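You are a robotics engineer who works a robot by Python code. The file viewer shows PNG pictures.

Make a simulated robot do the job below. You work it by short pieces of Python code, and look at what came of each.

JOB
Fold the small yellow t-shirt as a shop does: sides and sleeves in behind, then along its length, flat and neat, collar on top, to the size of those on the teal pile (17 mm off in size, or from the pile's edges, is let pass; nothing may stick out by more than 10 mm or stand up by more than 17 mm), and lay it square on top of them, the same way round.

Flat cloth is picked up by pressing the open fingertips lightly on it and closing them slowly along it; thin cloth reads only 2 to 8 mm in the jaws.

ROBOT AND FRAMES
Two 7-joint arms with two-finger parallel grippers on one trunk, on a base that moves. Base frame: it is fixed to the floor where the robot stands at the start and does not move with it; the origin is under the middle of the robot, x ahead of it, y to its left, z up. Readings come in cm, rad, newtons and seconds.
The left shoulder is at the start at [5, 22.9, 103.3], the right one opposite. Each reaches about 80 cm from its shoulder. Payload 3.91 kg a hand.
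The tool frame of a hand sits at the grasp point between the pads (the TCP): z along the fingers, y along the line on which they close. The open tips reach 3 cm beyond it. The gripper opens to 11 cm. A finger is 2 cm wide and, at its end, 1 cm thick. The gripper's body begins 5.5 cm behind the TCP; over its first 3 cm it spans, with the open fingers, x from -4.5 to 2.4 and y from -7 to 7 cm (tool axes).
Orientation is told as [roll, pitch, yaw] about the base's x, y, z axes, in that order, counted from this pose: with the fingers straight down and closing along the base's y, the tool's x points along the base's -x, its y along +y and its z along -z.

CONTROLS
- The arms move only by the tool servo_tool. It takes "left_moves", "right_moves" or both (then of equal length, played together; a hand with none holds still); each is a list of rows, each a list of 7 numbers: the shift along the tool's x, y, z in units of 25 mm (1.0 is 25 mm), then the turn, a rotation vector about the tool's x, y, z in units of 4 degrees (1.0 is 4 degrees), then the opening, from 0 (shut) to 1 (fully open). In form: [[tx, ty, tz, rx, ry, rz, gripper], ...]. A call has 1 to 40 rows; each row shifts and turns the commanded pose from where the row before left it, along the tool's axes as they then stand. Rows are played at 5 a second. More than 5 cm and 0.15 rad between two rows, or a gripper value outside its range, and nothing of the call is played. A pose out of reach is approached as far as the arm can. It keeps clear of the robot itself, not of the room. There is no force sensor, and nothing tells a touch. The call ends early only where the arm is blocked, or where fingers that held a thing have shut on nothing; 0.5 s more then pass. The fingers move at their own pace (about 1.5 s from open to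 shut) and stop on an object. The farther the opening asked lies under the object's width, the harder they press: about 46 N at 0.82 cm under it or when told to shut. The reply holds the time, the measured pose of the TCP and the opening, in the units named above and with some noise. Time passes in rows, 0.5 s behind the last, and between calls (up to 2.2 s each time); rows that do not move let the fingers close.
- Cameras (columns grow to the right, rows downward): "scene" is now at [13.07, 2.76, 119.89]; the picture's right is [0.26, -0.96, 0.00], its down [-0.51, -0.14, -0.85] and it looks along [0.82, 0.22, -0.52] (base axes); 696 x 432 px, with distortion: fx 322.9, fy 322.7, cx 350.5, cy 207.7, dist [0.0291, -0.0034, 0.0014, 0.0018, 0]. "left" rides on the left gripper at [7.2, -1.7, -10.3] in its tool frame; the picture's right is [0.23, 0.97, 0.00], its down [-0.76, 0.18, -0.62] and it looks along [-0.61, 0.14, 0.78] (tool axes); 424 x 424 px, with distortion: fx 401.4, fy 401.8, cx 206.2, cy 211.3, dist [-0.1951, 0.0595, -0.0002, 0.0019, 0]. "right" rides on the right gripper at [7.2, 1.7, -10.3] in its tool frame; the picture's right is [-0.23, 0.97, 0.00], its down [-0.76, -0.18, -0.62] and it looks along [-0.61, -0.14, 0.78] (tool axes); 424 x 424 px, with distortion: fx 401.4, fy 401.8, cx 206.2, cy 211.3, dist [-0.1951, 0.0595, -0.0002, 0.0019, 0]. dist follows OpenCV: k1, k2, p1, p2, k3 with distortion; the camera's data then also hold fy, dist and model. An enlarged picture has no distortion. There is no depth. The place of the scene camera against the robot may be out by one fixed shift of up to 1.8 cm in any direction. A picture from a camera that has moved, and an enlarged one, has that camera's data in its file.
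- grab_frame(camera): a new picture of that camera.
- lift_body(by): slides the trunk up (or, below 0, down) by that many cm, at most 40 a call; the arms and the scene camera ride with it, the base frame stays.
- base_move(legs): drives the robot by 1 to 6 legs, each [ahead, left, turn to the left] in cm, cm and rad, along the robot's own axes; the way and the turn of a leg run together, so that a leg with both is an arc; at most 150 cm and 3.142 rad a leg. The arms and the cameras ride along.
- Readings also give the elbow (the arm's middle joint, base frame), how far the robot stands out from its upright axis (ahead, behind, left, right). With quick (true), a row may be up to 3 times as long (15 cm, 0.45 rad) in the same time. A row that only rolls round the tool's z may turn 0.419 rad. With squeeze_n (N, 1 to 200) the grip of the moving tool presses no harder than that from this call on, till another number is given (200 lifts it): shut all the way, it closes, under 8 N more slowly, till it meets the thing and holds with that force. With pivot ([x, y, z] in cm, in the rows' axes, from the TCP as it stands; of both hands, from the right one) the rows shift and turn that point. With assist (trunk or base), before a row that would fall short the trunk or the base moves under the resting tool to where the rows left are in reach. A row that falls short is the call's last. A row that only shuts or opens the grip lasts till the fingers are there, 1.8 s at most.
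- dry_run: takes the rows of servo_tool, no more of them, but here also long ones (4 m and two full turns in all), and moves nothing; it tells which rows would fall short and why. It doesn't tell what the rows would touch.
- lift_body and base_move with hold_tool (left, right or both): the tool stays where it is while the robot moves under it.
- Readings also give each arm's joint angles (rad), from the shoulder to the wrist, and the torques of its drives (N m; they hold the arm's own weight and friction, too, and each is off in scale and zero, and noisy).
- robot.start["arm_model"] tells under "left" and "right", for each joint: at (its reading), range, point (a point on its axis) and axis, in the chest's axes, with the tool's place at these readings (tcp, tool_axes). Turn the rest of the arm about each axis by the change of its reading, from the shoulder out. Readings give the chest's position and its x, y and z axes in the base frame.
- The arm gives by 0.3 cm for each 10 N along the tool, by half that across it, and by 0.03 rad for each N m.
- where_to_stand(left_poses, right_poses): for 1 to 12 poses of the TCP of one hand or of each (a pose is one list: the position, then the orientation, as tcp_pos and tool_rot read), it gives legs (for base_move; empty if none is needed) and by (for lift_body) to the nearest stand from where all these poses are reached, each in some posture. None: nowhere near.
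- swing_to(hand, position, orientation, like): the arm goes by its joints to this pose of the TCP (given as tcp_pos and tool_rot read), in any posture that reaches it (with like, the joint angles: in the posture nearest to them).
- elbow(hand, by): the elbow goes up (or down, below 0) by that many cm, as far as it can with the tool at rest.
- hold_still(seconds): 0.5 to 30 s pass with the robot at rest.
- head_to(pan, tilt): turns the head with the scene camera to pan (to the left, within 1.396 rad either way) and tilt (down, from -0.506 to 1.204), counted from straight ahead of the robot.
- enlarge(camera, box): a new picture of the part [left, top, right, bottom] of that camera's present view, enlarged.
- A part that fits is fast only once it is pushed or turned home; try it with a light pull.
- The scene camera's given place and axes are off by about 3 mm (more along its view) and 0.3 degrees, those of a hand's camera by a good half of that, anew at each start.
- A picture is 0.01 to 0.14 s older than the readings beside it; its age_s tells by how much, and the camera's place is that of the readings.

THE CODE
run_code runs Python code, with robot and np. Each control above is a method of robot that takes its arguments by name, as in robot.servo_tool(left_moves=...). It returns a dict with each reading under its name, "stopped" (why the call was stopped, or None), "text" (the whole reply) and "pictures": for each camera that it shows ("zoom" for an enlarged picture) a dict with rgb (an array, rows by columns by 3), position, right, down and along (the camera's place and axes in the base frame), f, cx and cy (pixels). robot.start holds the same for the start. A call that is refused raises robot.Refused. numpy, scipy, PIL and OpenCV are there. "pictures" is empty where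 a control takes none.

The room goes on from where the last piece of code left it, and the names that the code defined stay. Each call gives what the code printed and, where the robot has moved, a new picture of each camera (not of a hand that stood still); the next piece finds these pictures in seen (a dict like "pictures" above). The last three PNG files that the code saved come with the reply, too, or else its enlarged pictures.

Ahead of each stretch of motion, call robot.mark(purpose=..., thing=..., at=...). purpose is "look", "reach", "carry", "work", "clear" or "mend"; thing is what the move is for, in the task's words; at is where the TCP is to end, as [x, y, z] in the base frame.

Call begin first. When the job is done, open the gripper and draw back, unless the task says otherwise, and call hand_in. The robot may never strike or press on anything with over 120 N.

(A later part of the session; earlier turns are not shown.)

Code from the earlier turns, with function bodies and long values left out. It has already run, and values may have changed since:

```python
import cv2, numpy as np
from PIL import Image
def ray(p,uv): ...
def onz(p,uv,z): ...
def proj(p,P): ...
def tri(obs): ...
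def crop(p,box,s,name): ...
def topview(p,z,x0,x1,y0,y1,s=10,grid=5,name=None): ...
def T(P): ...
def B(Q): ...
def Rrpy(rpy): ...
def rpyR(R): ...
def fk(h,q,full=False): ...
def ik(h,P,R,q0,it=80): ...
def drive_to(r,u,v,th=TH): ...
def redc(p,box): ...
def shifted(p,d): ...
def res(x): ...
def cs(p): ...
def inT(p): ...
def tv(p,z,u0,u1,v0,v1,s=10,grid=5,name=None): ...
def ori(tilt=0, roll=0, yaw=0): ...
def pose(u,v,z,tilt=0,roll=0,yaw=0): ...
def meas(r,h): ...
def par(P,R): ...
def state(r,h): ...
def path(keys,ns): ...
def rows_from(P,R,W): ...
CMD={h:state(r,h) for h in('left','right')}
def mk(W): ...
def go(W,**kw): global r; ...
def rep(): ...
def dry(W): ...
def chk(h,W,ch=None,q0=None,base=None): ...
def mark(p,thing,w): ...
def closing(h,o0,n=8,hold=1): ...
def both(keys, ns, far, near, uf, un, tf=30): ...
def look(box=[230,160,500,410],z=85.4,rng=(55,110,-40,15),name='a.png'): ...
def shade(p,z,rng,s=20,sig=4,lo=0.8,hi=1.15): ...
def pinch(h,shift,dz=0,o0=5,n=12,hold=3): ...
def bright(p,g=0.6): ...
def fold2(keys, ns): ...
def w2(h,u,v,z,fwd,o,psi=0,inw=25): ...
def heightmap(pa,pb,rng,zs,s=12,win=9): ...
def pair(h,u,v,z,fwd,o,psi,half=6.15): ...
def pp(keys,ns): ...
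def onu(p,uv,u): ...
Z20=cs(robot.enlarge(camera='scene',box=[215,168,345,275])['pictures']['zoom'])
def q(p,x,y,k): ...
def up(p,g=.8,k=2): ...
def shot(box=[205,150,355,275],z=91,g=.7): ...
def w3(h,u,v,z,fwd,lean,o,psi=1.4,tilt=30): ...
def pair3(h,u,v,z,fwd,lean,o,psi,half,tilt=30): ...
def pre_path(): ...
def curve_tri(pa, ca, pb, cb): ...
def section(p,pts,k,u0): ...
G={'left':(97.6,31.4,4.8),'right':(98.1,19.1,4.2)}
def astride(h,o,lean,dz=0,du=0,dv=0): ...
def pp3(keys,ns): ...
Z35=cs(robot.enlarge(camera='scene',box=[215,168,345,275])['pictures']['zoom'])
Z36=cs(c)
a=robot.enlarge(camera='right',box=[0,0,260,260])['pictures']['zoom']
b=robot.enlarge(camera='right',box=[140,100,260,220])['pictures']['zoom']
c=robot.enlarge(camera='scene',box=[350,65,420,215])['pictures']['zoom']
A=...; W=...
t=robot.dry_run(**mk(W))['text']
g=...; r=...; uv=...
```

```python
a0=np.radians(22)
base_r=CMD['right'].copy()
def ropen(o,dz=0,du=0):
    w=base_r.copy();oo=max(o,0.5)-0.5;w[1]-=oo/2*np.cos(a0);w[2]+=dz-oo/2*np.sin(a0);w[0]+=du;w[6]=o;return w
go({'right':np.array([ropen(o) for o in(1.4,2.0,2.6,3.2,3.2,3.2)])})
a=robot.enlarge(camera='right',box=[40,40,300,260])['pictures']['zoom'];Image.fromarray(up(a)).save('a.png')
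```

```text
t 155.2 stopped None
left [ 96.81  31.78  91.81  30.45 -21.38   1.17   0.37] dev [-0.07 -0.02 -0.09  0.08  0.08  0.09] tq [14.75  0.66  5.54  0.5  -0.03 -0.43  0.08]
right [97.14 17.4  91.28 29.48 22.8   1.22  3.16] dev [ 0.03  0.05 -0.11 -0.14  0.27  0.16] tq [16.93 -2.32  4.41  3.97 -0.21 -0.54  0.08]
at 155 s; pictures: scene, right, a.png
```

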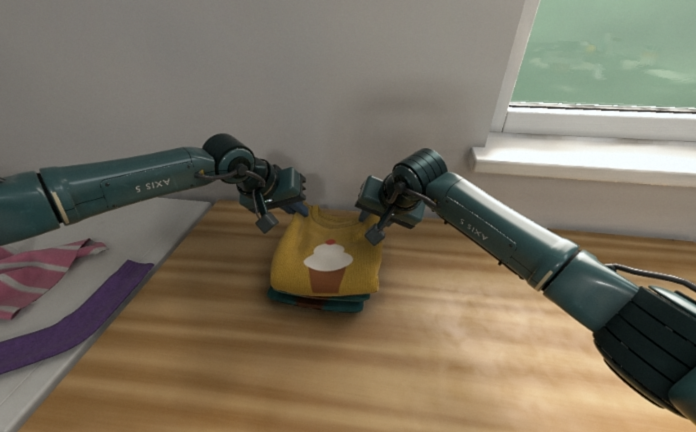

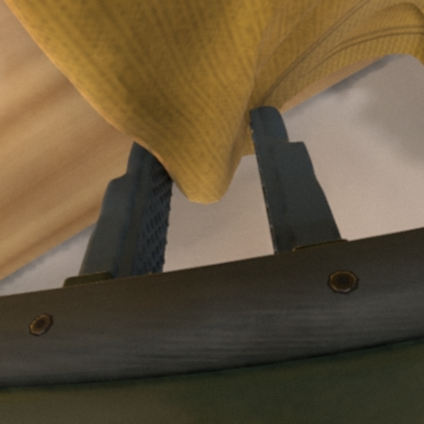

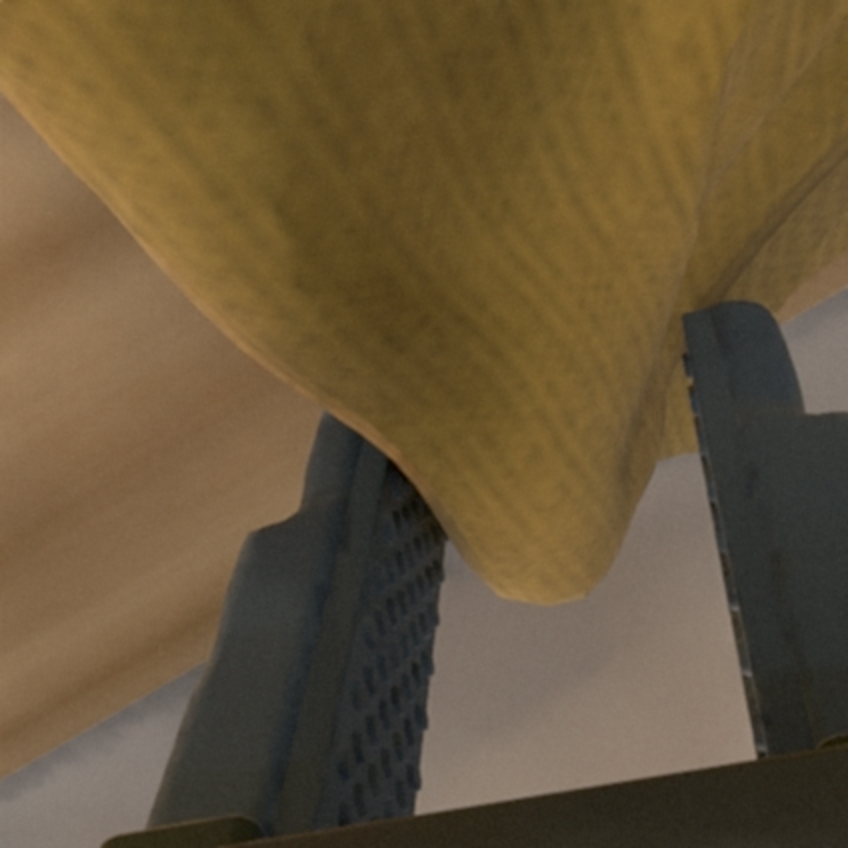

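```python
G['right']=(97.3,base_r[1]+0.23,3.2)
def rs(o,lean,zin):
    a=np.radians(lean);oo=max(o,0.5)
    return w3('right',97.3,G['right'][1]-oo/2*np.cos(a),zin-oo/2*np.sin(a),0,lean,o,1.0)
Wc={'right':np.array([rs(3.2,18,92.3),rs(3.2,14,92.6),rs(3.2,13,92.7),rs(2.7,13,92.75),rs(2.2,14,92.75),rs(1.7,16,92.75),rs(1.2,18,92.75),rs(0.6,20,92.75),rs(0,22,92.75),rs(0,22,92.75),rs(0,22,92.75)])}
t=robot.dry_run(**mk(Wc))['text'];print(t)
if 'every row' in t: go(Wc)
```

```text
every row is in reach
t 158.0 stopped None
left [ 96.81  31.78  91.81  30.45 -21.38   1.17   0.37] dev [-0.07 -0.02 -0.09  0.08  0.08  0.09] tq [14.81  0.82  5.56  0.64 -0.03 -0.46  0.06]
right [97.29 18.63 92.66 29.72 22.58  1.28  0.34] dev [-0.01  0.03  0.01  0.1   0.05  0.21] tq [16.7  -2.45  4.17  4.08 -0.17 -0.56  0.1 ]
at 158 s; pictures: scene, right
```

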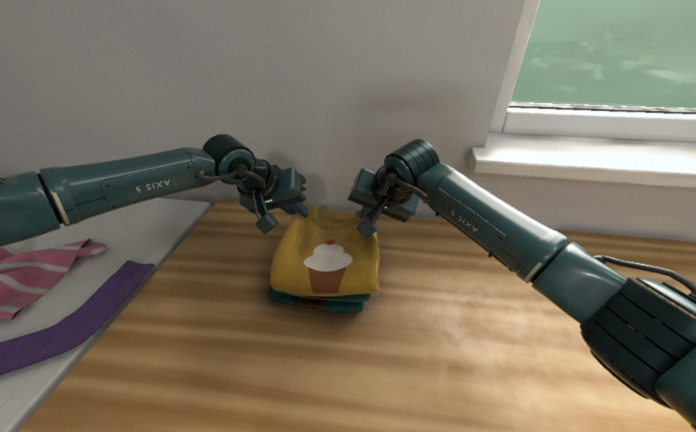

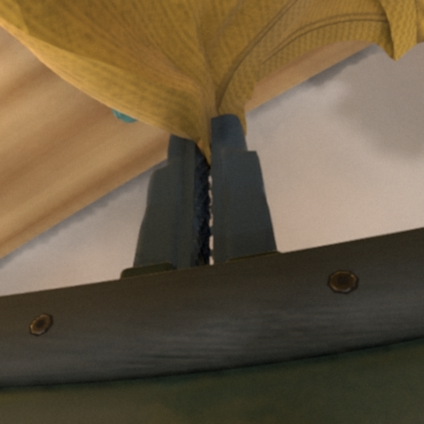

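```python
PD=np.array([97.1,25.2,92.3,0,22,0,1.6,6.6])
A,W=pp3([[95.5,25.2,95.5,6,34,0,1.4,6.85],[89.5,25.1,102,22,46,0,1.2,6.95],[84.5,25.0,109,35,50,0,1.0,6.95],[87,25.05,115,35,50,0,1.0,6.95],[93,25.2,122.5,35,50,0,1.0,6.95],[99.5,25.3,129.5,35,50,0,1.0,6.95],[100.5,25.3,132.5,35,50,0,1.0,6.95]],[5,6,6,5,6,6,4])
for h in W:
    d=CMD[h]-pair3(h,*PD);d[3:]=0;W[h]+=np.outer(np.clip(1-np.arange(1,len(A)+1)/5,0,1),d)
t=robot.dry_run(**mk(W))['text'];print(t)
if 'every row' in t:
    mark('mend','yellow t-shirt, lifted by the shoulders to lay it again',W['left'][-1])
    go(W);PD=A[-1]
    c=robot.enlarge(camera='scene',box=[200,0,470,310])['pictures']['zoom'];Z38=cs(c)
    Image.fromarray(bright(c,.7)).resize((1392,868),Image.BICUBIC).save('b.png')
```

```text
every row is in reach
t 166.2 stopped None
left [100.31  32.34 132.41  47.79 -75.44 -39.37   0.37] dev [-0.07  0.09 -0.09  0.03 -0.02  0.19] tq [14.48 -0.68  5.22  1.04  0.3  -0.95  0.07]
right [100.61  18.4  132.46  46.06  76.04  40.15   0.34] dev [-0.01  0.05 -0.04  0.24  0.09 -0.13] tq [17.97 -1.17  4.57  2.94  0.01 -0.95  0.02]
at 166 s; pictures: scene, right, left, b.png
```

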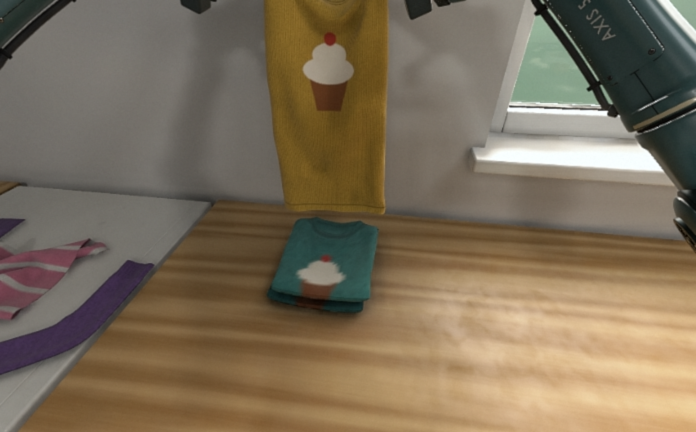

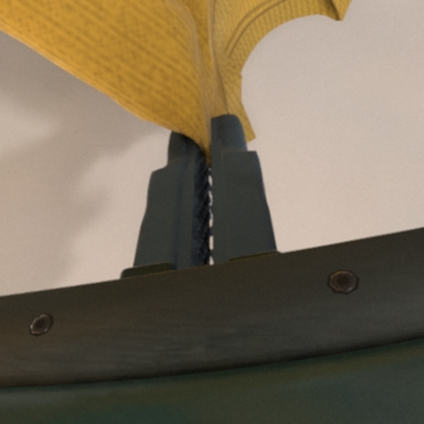

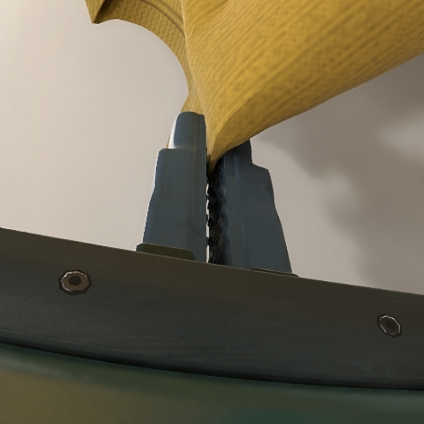

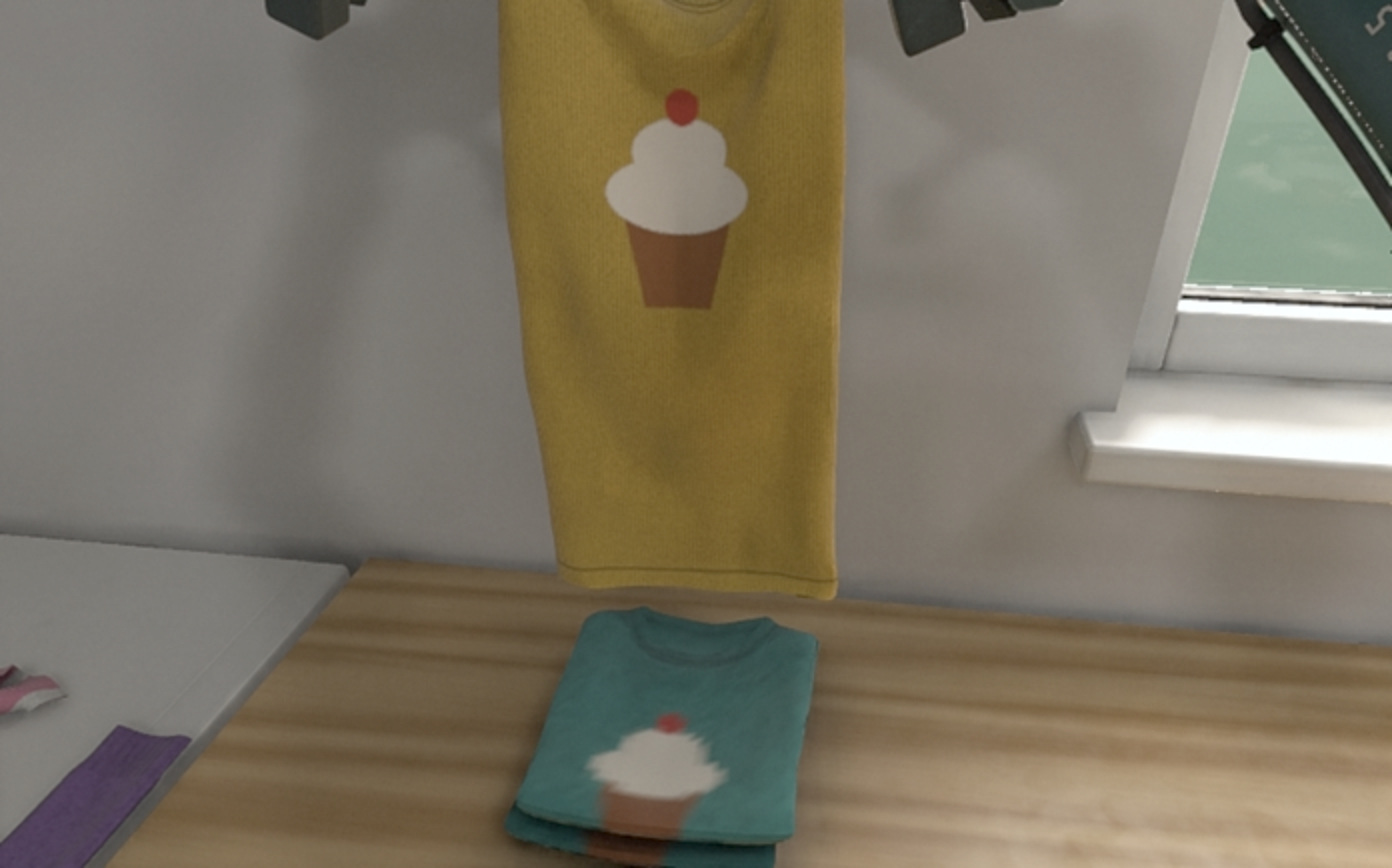

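```python
pts=np.array([(498,10),(845,10),(505,200),(843,200),(524,360),(838,360),(542,470),(835,470),(560,576),(836,594),(681,107),(645,307),(711,308),(700,587)])/2
for u in (97,99,101):
    X=onu(Z38,pts,u);print(u);print(np.hstack([X[0:10:2,1:],X[1:10:2,1:],(X[0:10:2,1]-X[1:10:2,1])[:,None],((X[0:10:2,1]+X[1:10:2,1])/2)[:,None]]));print(X[10:,1:].ravel())
c=robot.enlarge(camera='scene',box=[270,170,400,240])['pictures']['zoom'];Z39=cs(c)
Image.fromarray(bright(c,.7)).resize((1392,868),Image.BICUBIC).save('b.png')
Z40=cs(robot.enlarge(camera='scene',box=[258,205,390,320])['pictures']['zoom']);tv(Z40,88.4,75,105,10,40,22,2.5,'a.png');
```

```text
97
[[ 34.65 128.75  16.96 128.99  17.69  25.8 ]
 [ 35.68 119.51  16.44 120.25  19.24  26.06]
 [ 35.89 109.91  16.11 111.18  19.78  26.  ]
 [ 35.7  102.04  15.81 103.74  19.9   25.75]
 [ 35.44  93.19  15.09  93.85  20.35  25.27]]
[ 25.25 124.54  27.81 113.75  23.8  113.91  24.91  93.37]
99
[[ 35.43 128.62  17.06 128.86  18.37  26.24]
 [ 36.5  119.03  16.53 119.79  19.97  26.51]
 [ 36.71 109.06  16.18 110.38  20.53  26.45]
 [ 36.52 100.89  15.86 102.66  20.65  26.19]
 [ 36.25  91.71  15.13  92.39  21.12  25.69]]
[ 25.67 124.25  28.33 113.05  24.17 113.21  25.31  91.89]
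101
[[ 36.2  128.49  17.16 128.74  19.04  26.68]
 [ 37.32 118.55  16.61 119.34  20.71  26.96]
 [ 37.54 108.21  16.25 109.58  21.29  26.89]
 [ 37.34  99.75  15.92 101.57  21.41  26.63]
 [ 37.06  90.22  15.16  90.93  21.9   26.11]]
[ 26.09 123.96  28.85 112.35  24.53 112.52  25.72  90.41]
at 168 s; pictures: b.png, a.png
```

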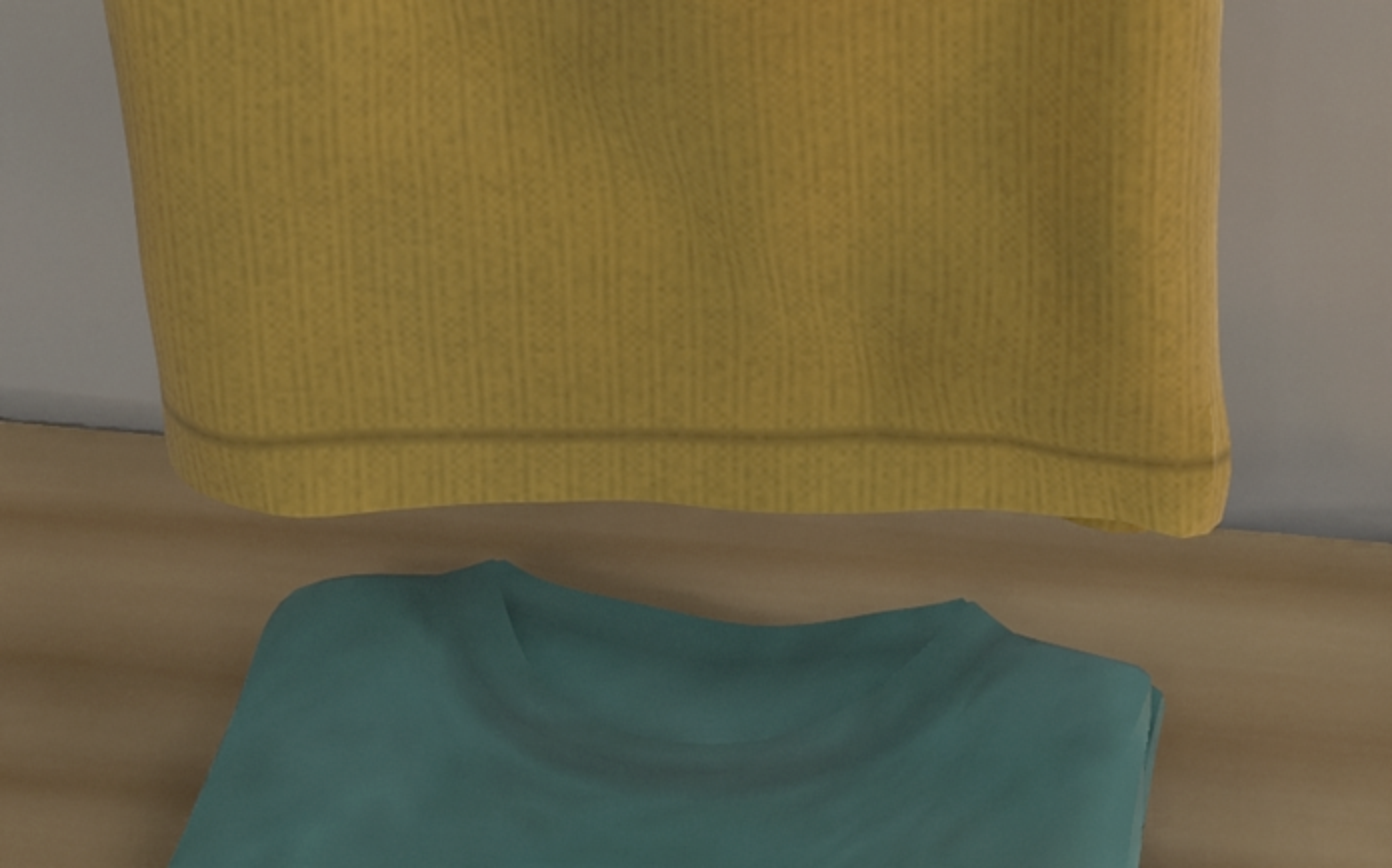

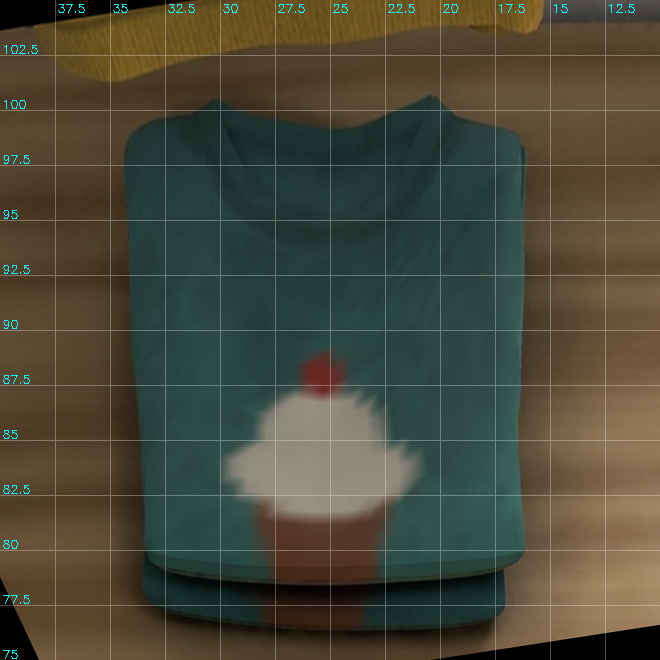

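```python
def rebase():
    global TH_b
    for h in CMD:
        s=state(r,h);CMD[h][:6]=s[:6]
    print('base',T(np.r_[r['robot x, y, heading'][:2],0])[:2],r['robot x, y, heading'][2])
# reach test for the coming poses, as seen from a stand at (15,-8)
K=[(70,2,129,15,42,0,0,6.95),(59.5,1,125.5,5,38,0,0,6.95),(62.5,-7,122.5,10,40,0,0,6.95),(72,-7,112.5,20,42,0,0,6.95),(80,-7,104,20,42,0,0,6.95)]
for h in CMD: print(chk(h,[pair3(h,*k) for k in K],base=(15,-8)))
leg=drive_to(r,15,-8);print(leg)
mark('mend','yellow t-shirt, back to the table to refold its sides',pair3('left',98.8,-7,86.3,0,35,0,0,6.95))
r=robot.base_move(legs=[leg]);print(r['stopped'])
r=robot.head_to(pan=0,tilt=0.74);rebase();rep()
```

```text
[[42.78  0.    1.9   0.98 -1.26  1.72 -1.39  1.06 -2.18]
 [35.47  0.    1.99  1.11 -1.25  2.03 -1.31  1.23 -1.91]
 [34.19  0.    1.93  0.93 -1.35  2.09 -1.6   1.04 -1.69]
 [37.19  0.01  1.64  0.9  -1.5   1.96 -2.05  0.66 -1.73]
 [45.03  0.    1.51  0.74 -1.61  1.62 -2.03  0.41 -1.91]]
[[44.25  0.    1.56  0.28 -0.78  1.65 -2.08  1.44 -1.85]
 [37.55  0.    1.56  0.31 -0.74  1.95 -1.93  1.72 -1.54]
 [34.4   0.    1.35  0.57 -0.63  2.08 -1.92  1.58 -1.75]
 [37.36  0.01  1.02  0.6  -0.71  1.96 -2.22  1.13 -2.04]
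 [45.17  0.    0.96  0.51 -0.78  1.61 -2.21  0.87 -2.29]]
[-16.58643858209164, -21.07552624579823, 0.007000000000000006]
None
base [15.43 -8.43] 0.138
t 171.4 stopped None
left [ 83.77  11.65 132.4   48.3  -75.31 -39.24   0.37] dev [0. 0. 0. 0. 0. 0.] tq [14.89 -0.93  5.22  0.58  0.31 -0.89  0.04]
right [ 84.14  -2.16 132.45  45.61  76.14  40.24   0.34] dev [0. 0. 0. 0. 0. 0.] tq [17.57 -0.61  4.27  3.27 -0.08 -1.03  0.06]
at 171 s; pictures: scene, right, left
```

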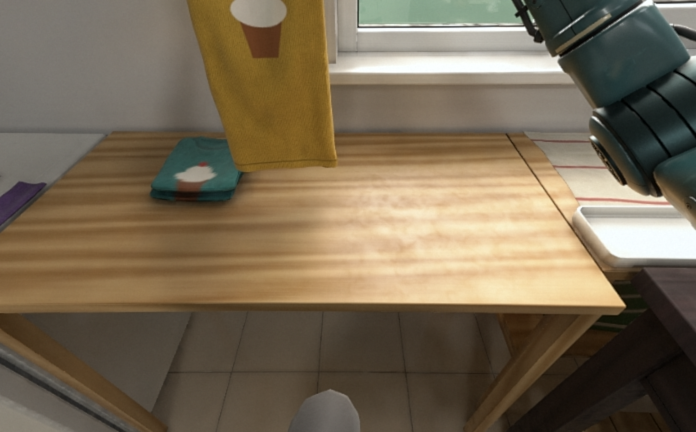

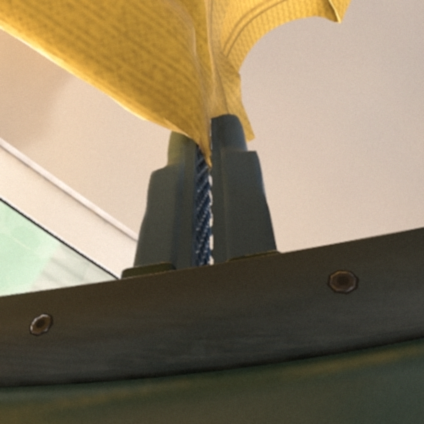

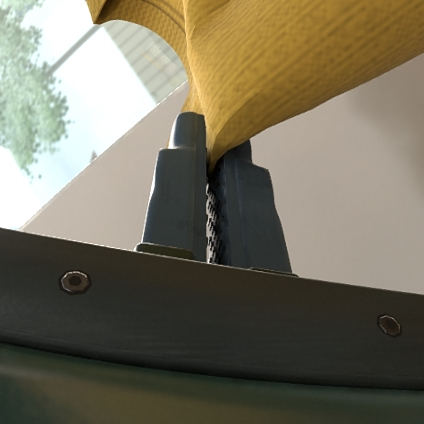

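```python
PD=np.array([83.95,4.75,132.43,35,50,0,1.5,6.92])
def pp3b(keys,ns):
    A,W=pp3(keys,ns)
    for h in W:
        d=CMD[h]-pair3(h,*PD);W[h]+=np.outer(np.clip(1-np.arange(1,len(A)+1)/5,0,1),d)
    return A,W
A,W=pp3b([[71,3.2,129.8,26,46,0,0.5,6.95],[59.5,2,126.8,18,42,0,0,6.95]],[8,9])
K=[(62.5,-7,122.5,18,42,0,0,6.95),(72,-7,112.5,20,42,0,0,6.95),(82,-7,102,20,42,0,0,6.95)]
t=robot.dry_run(**mk({h:np.vstack([W[h]]+[pair3(h,*k) for k in K]) for h in W}))['text'];print(t)
if 'every row' in t:
    go(W);PD=A[-1]
    c=robot.enlarge(camera='scene',box=[180,180,420,340])['pictures']['zoom'];Z41=cs(c)
    Image.fromarray(bright(c,.8)).resize((1392,868),Image.BICUBIC).save('b.png')
```

```text
every row is in reach
t 176.6 stopped None
left [ 59.47   9.01 126.82  42.5  -51.93 -16.46   0.37] dev [-0.03  0.06  0.02  0.1  -0.23 -0.19] tq [ 7.41 -3.03  4.3  -3.16 -0.18 -0.71  0.06]
right [ 59.52  -4.94 126.73  42.43  51.89  16.55   0.34] dev [ 0.02  0.01 -0.07  0.02  0.19  0.29] tq [12.13 -0.13  4.29 -1.25 -0.67 -0.66  0.08]
at 177 s; pictures: scene, right, left, b.png
```

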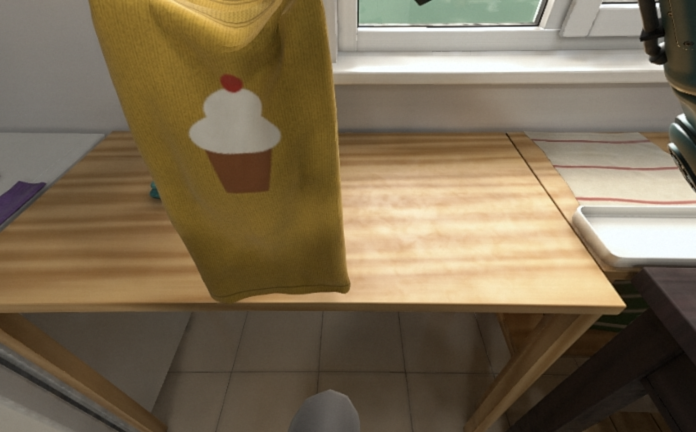

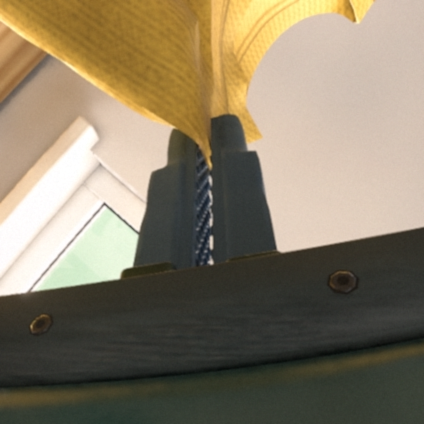

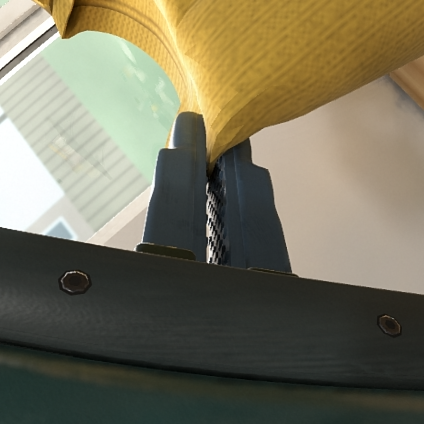

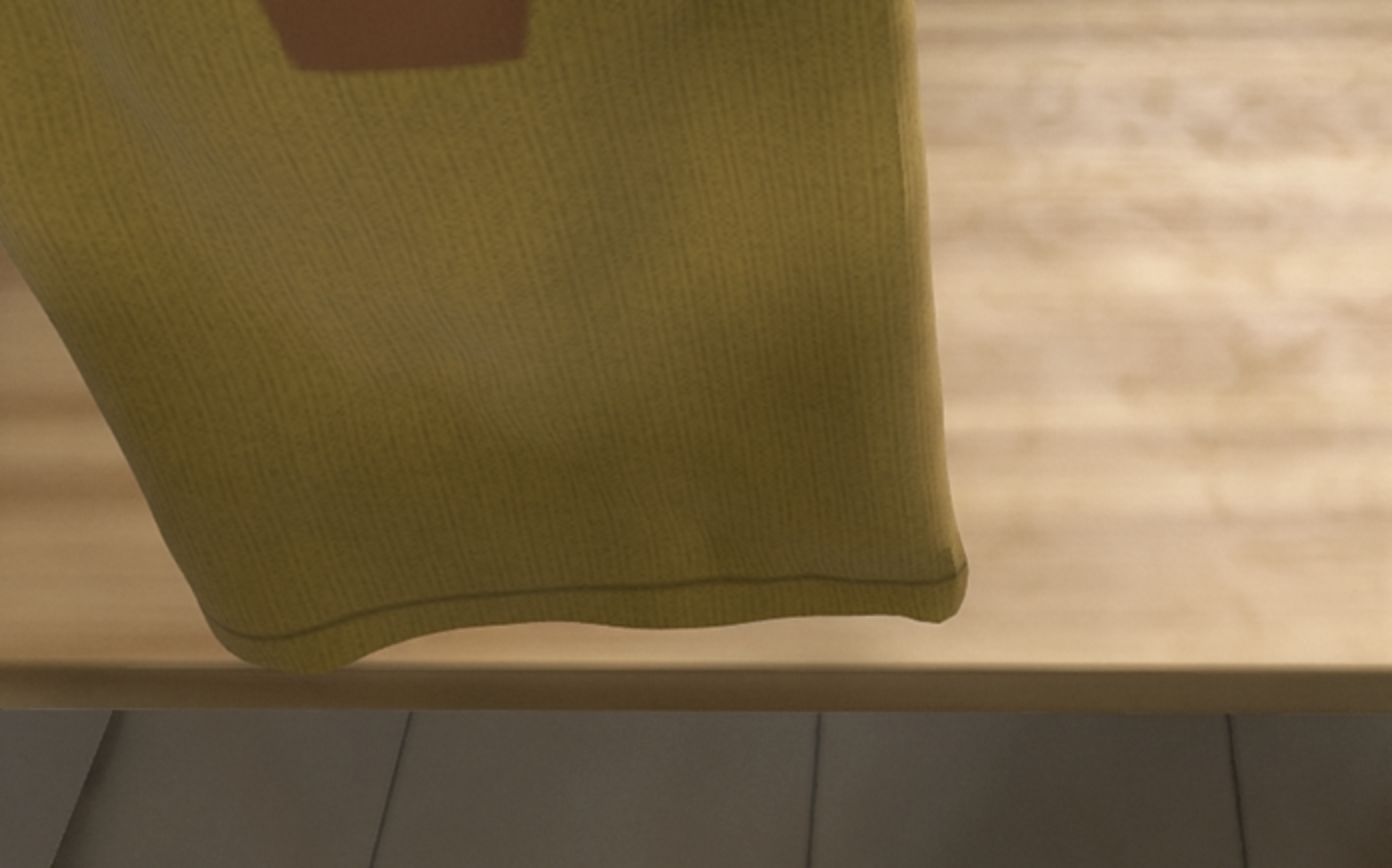

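```python
A,W=pp3([[61,1.3,124.7,18,42,0,0,6.95],[63.3,-4,122.8,18,42,0,0,6.95],[66,-8,120,18,42,0,0,6.95],[73,-7.6,112.5,20,42,0,0,6.95],[82,-7,103,20,42,0,0,6.95]],[4,5,5,6,7])
t=robot.dry_run(**mk(W))['text'];print(t)
if 'every row' in t:
    go(W);PD=A[-1]
    c=robot.enlarge(camera='scene',box=[220,130,440,320])['pictures']['zoom'];Z42=cs(c)
    Image.fromarray(bright(c,.8)).resize((1392,868),Image.BICUBIC).save('b.png')
    tv(Z42,85.8,52,90,-25,15,16,5,'a.png')
```

```text
every row is in reach
t 183.3 stopped None
left [ 81.95  -0.01 102.98  43.41 -53.15 -18.66   0.37] dev [-0.05  0.04 -0.02 -0.22  0.03 -0.23] tq [14.44  0.16  6.19  0.61 -0.14 -0.75  0.11]
right [ 81.94 -13.9  102.94  43.83  53.18  18.19   0.34] dev [-0.06  0.05 -0.06  0.2  -0.01 -0.24] tq [15.42  0.36  5.19  4.07 -0.17 -0.75  0.12]
at 183 s; pictures: scene, right, left, b.png, a.png
```

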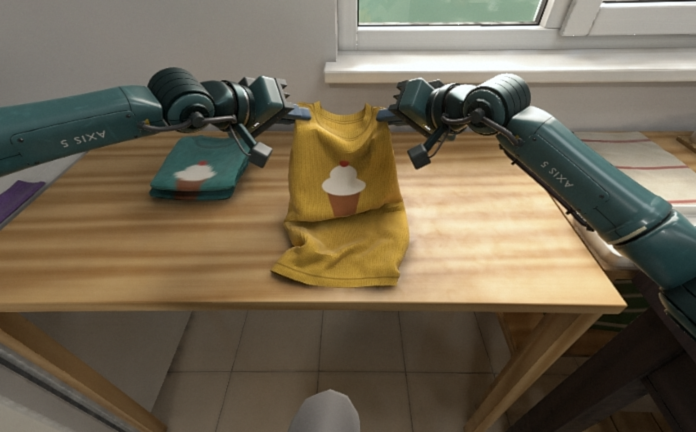

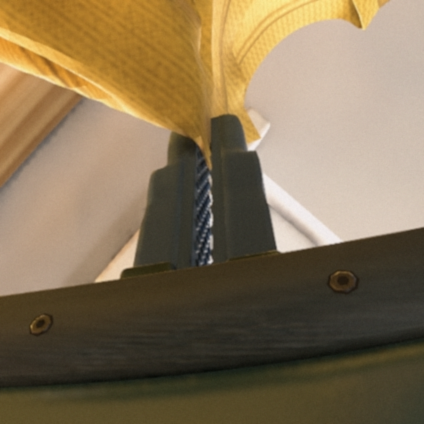

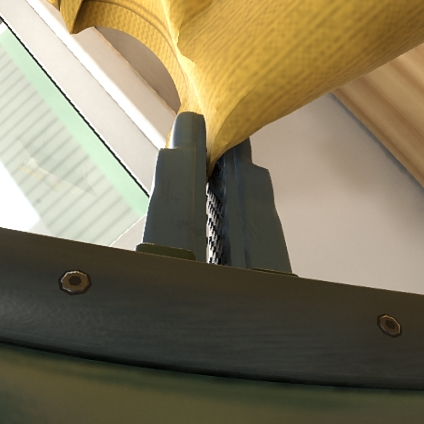

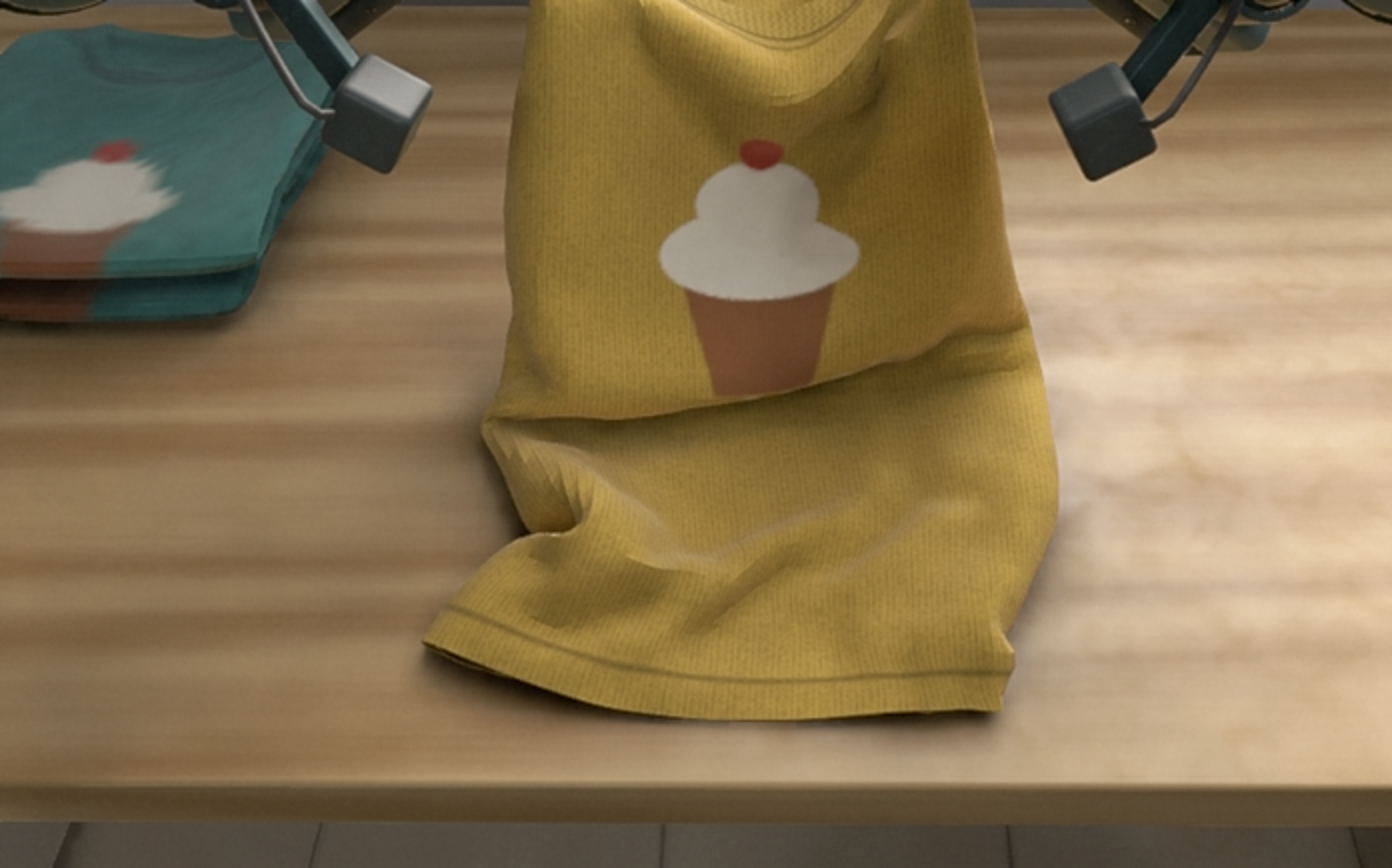

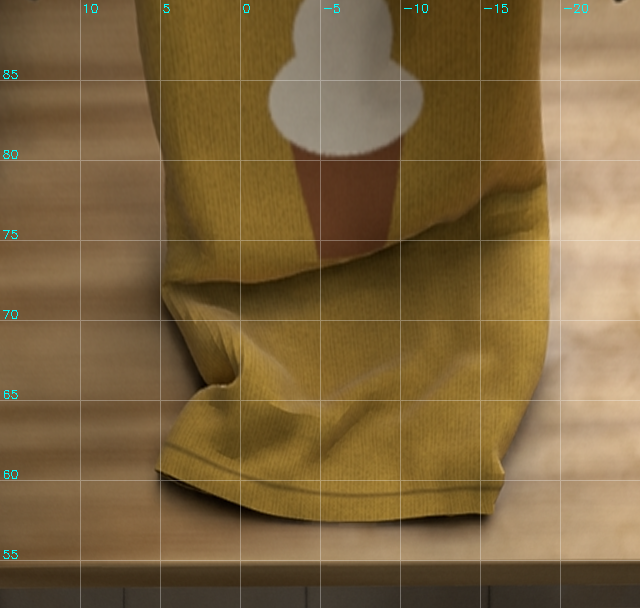

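```python
leg=drive_to(r,31.8,-8);print(leg)
r=robot.base_move(legs=[leg],hold_tool='both');print(r['stopped']);rebase()
A,W=pp3b([[90,-7,95,12,40,0,0,6.95],[96.5,-7,89.3,3,36,0,0,6.95],[100,-7,86.9,0,33,0,0,6.95]],[6,6,5])
t=robot.dry_run(**mk(W))['text'];print(t)
if 'every row' in t:
    go(W);PD=A[-1]
    Z43=look(box=[220,160,450,410],z=86,rng=(54,108,-25,15))
```

```text
[16.375264263675216, 0.4082710011381007, -0.0030000000000000027]
None
base [31.98 -7.46] 0.137
every row is in reach
t 192.3 stopped None
left [ 99.91  -0.13  86.89  30.1  -33.13  -0.06   0.37] dev [-0.09 -0.08 -0.01  0.1  -0.13 -0.06] tq [16.39  0.75  4.97  0.97  0.09 -0.59  0.13]
right [100.02 -13.88  86.88  30.21  32.75  -0.19   0.34] dev [ 0.02  0.07 -0.02  0.21 -0.25 -0.19] tq [16.81  0.16  4.06  4.8  -0.02 -0.59  0.15]
at 192 s; pictures: scene, right, left, a.png, z.png
```

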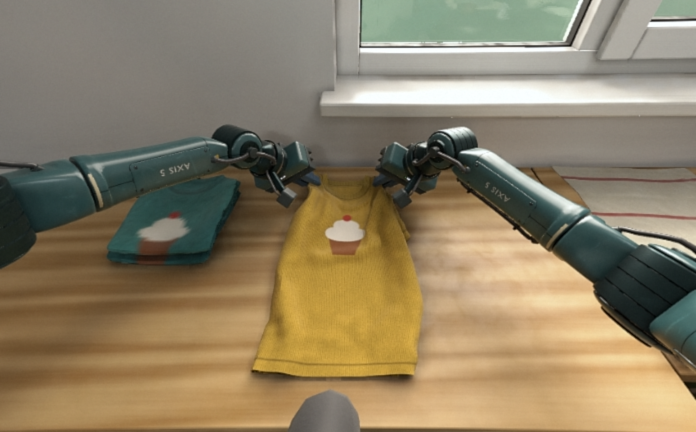

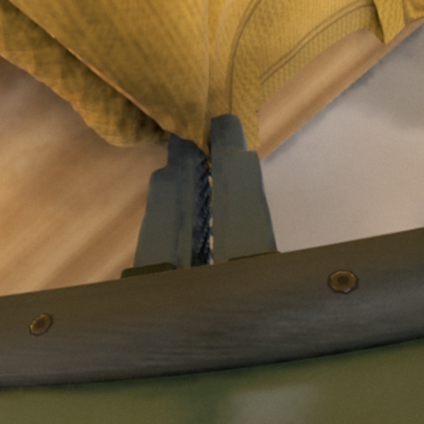

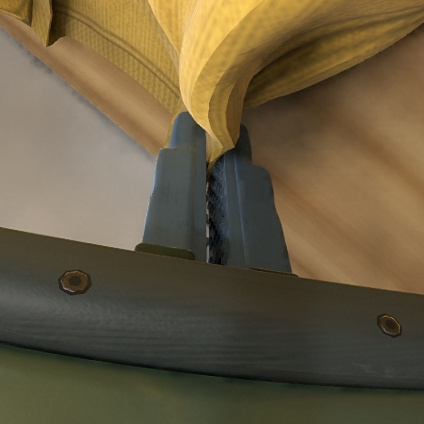

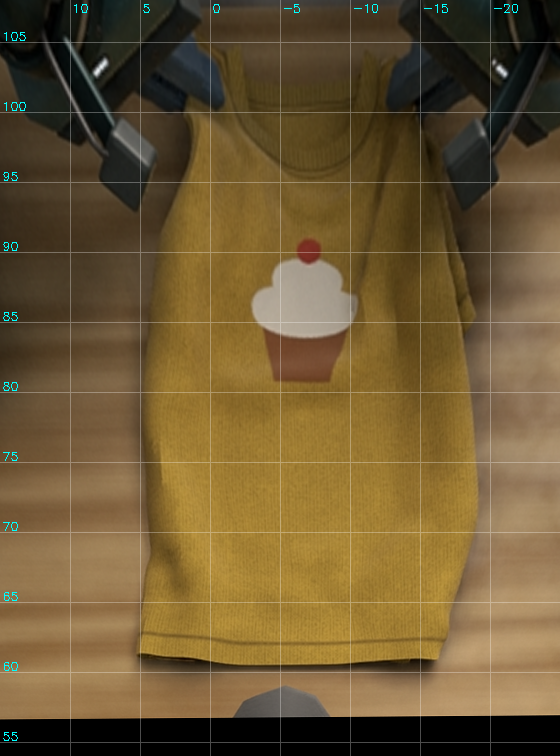

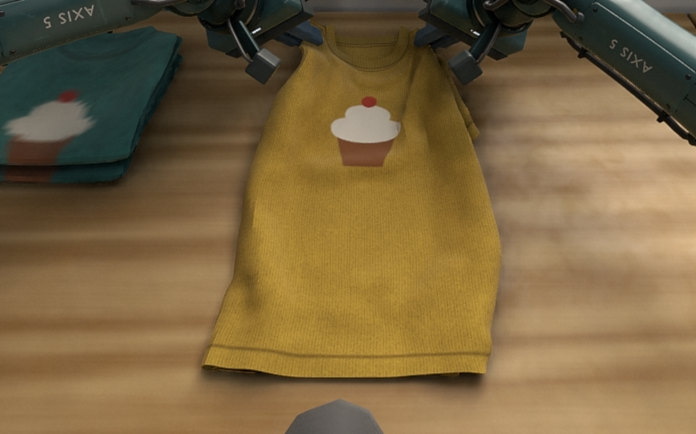

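```python
a=robot.enlarge(camera='scene',box=[240,335,335,395])['pictures']['zoom'];b=robot.enlarge(camera='scene',box=[335,335,430,395])['pictures']['zoom']
Z44=cs(a)
Image.fromarray(np.hstack([bright(a,.55),bright(b,.55)])).save('a.png')
```

```text
at 192 s; pictures: a.png
```

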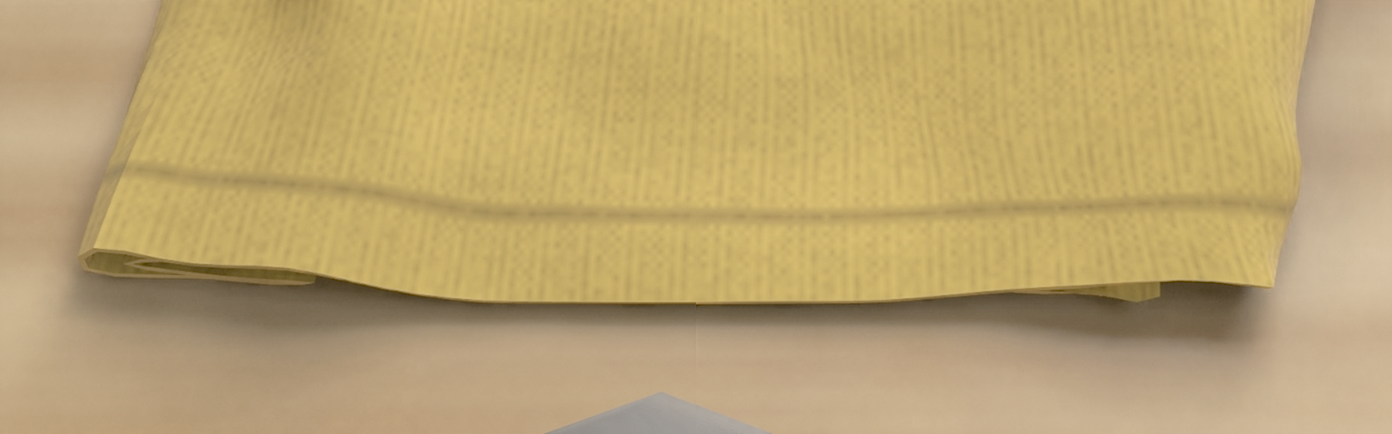

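```python
c0=CMD['right'].copy()
# roll +18: the right (inner) finger is the lower one
def innerlow(u,vpad,zlow,o,roll):
    a=np.radians(roll);return np.array([u,vpad+o/2*np.cos(a),zlow+1.0*np.sin(a)+o/2*np.sin(a),0,roll,0,o])
k=innerlow(62.8,-0.9,85.1,5,18)
WR_=path([c0,c0+[0,-0.4,0.5,0,0,0,2.6],c0+[-1.5,-2.6,4,0,-6,0,3],[84,-13,99,16,20,0,4.5],[65,-1,93,1,18,0,5],k+[0,0,1.5,0,0,0,0],k],[4,4,7,8,5,4])
W={'right':WR_}
t=robot.dry_run(**mk(W))['text'];print(t,k)
if 'every row' in t:
    mark('mend','hem of the yellow t-shirt, left side',k);go(W)
```

```text
every row is in reach [62.8   1.48 86.18  0.   18.    0.    5.  ]
t 199.2 stopped None
left [ 99.89  -0.15  86.94  30.13 -33.24  -0.07   0.37] dev [-0.11 -0.1   0.04  0.13 -0.24 -0.07] tq [16.1   0.28  4.93  0.72  0.15 -0.53  0.1 ]
right [62.83  1.54 86.25  0.25 18.11  0.14  4.83] dev [0.03 0.07 0.07 0.25 0.11 0.14] tq [10.33 -2.81  3.86  3.27 -0.01 -0.26  0.07]
at 199 s; pictures: scene, right
```

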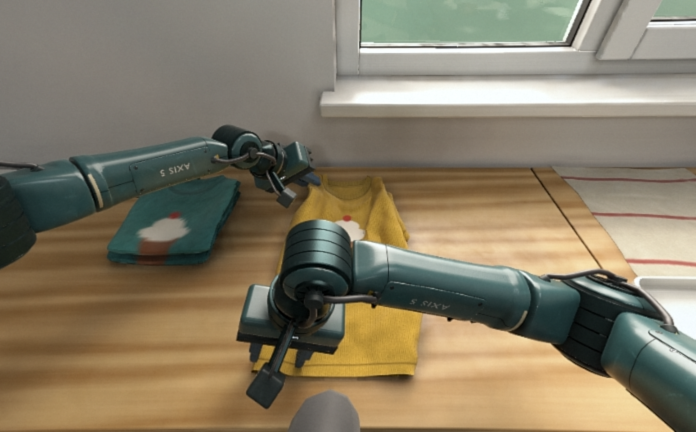

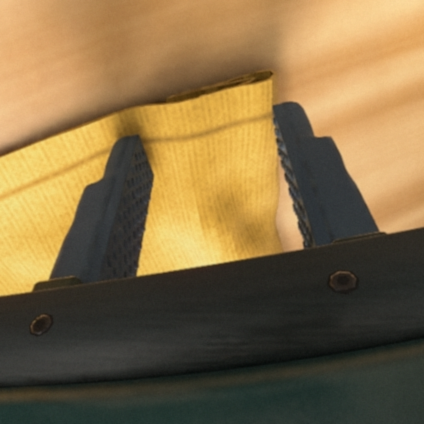

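```python
k=CMD['right'].copy()
go({'right':path([k,k+[0,-0.3,-0.1,0,0,0,0],k+[-0.8,-7,-0.1,0,0,0,0]],[2,10])})
a=robot.enlarge(camera='right',box=[100,0,424,260])['pictures']['zoom'];Image.fromarray(up(a)).save('a.png')
```

```text
t 201.9 stopped None
left [ 99.88  -0.13  86.93  30.13 -33.24  -0.07   0.37] dev [-0.12 -0.08  0.03  0.13 -0.24 -0.07] tq [16.39  0.37  5.07  0.83  0.1  -0.54  0.06]
right [62.06 -5.44 86.26  0.36 18.11  0.18  4.79] dev [0.06 0.09 0.18 0.36 0.11 0.18] tq [8.51 0.05 2.83 3.05 0.11 0.23 0.1 ]
at 202 s; pictures: scene, right, a.png
```

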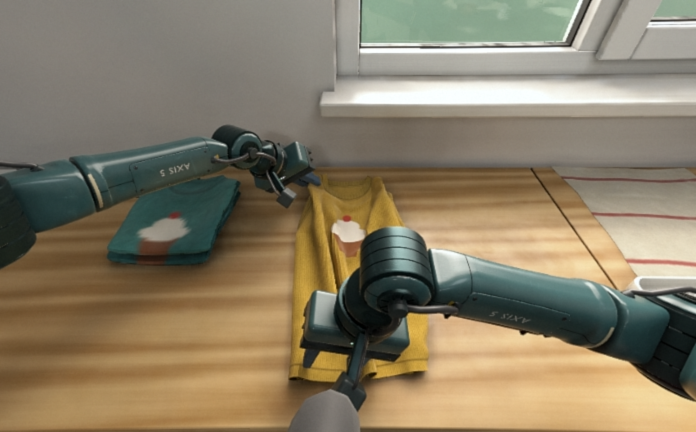

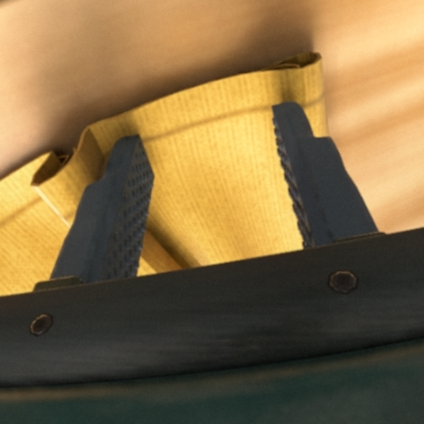

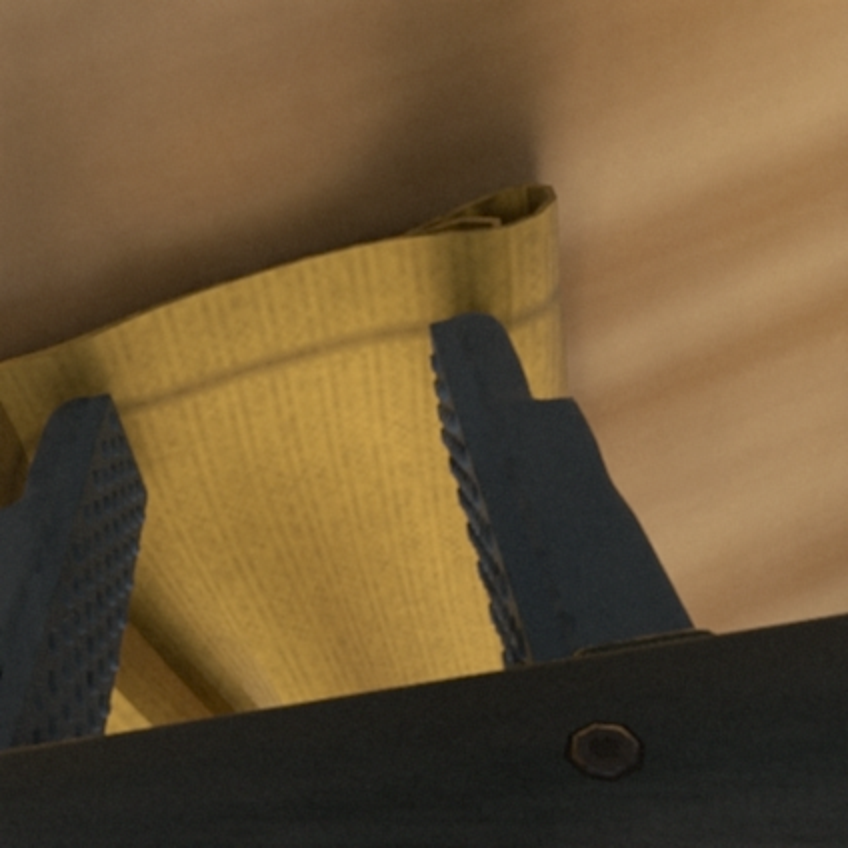

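```python
k=CMD['right'].copy()
vin=k[1]-2.5*np.cos(np.radians(18))   # inner pad now
vc=vin-1.5+2.0
W={'right':path([k,k+[0,-0.5,0.9,0,-6,0,-0.5],[k[0],vc,86.3,0,2,0,4],[k[0],vc,85.02,0,0,0,4]],[3,4,4])}
go(W)
a=robot.enlarge(camera='right',box=[40,0,360,260])['pictures']['zoom'];Image.fromarray(up(a)).save('a.png')
```

```text
t 204.5 stopped None
left [ 99.9   -0.12  86.95  30.13 -33.24  -0.07   0.37] dev [-0.1  -0.07  0.05  0.13 -0.24 -0.07] tq [15.93  0.06  5.17  0.48  0.13 -0.53  0.04]
right [62.05 -7.35 85.31  0.17  0.11  0.06  3.94] dev [0.05 0.05 0.29 0.17 0.11 0.06] tq [ 9.7  -2.01  2.97  1.73 -0.1  -0.28  0.09]
at 204 s; pictures: scene, right, a.png
```

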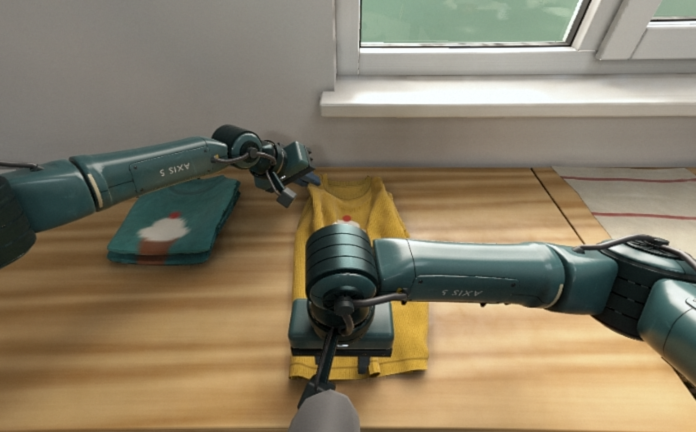

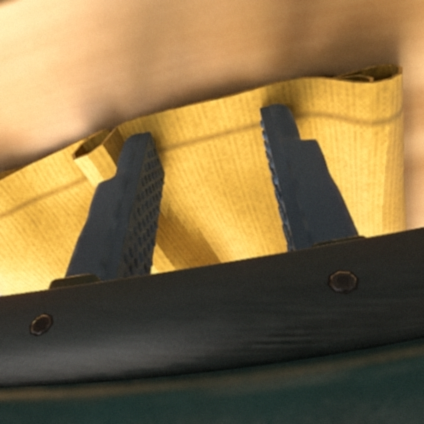

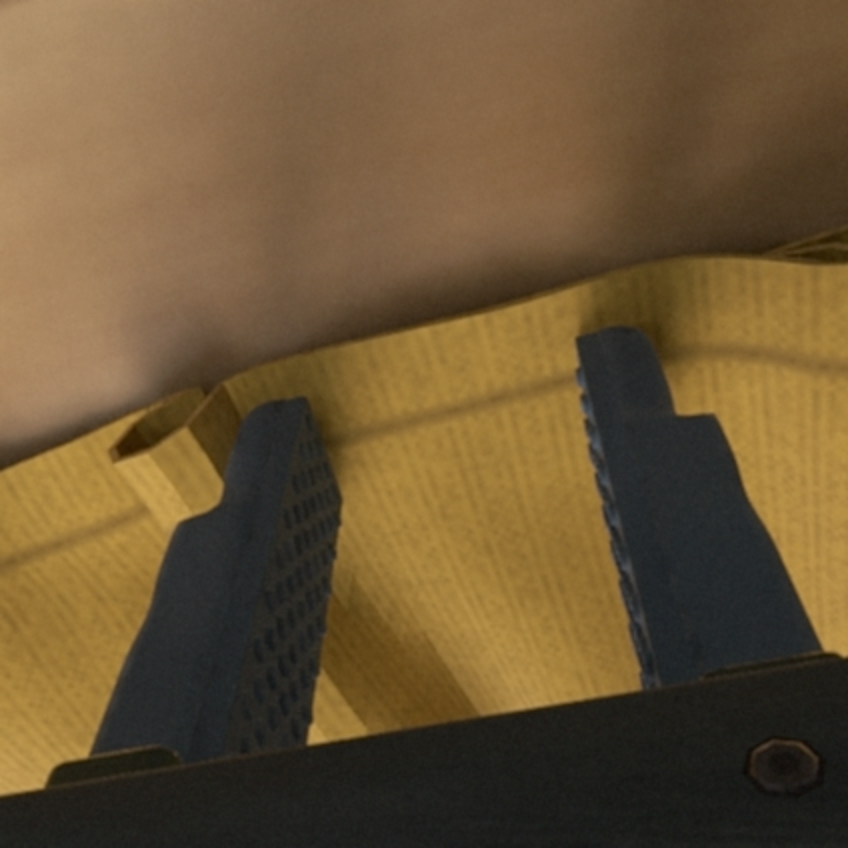

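```python
w=CMD['right'].copy();w[2]+=0.07
A=np.tile(w,(8,1));A[:,6]=np.r_[4,np.linspace(4,1.4,6)[1:],0,0]
go({'right':A})
a=robot.enlarge(camera='right',box=[130,50,380,210])['pictures']['zoom'];Image.fromarray(up(a)).save('a.png')
```

```text
t 211.9 stopped None
left [ 99.9   -0.13  86.93  30.13 -33.24  -0.07   0.37] dev [-0.1  -0.08  0.03  0.13 -0.24 -0.07] tq [16.46  0.3   5.05  0.82  0.12 -0.55  0.09]
right [62.05 -7.3  85.25  0.17  0.11  0.06  0.44] dev [0.05 0.1  0.16 0.17 0.11 0.06] tq [10.16 -2.17  3.82  2.88  0.1  -0.11  0.03]
at 212 s; pictures: scene, right, a.png
```

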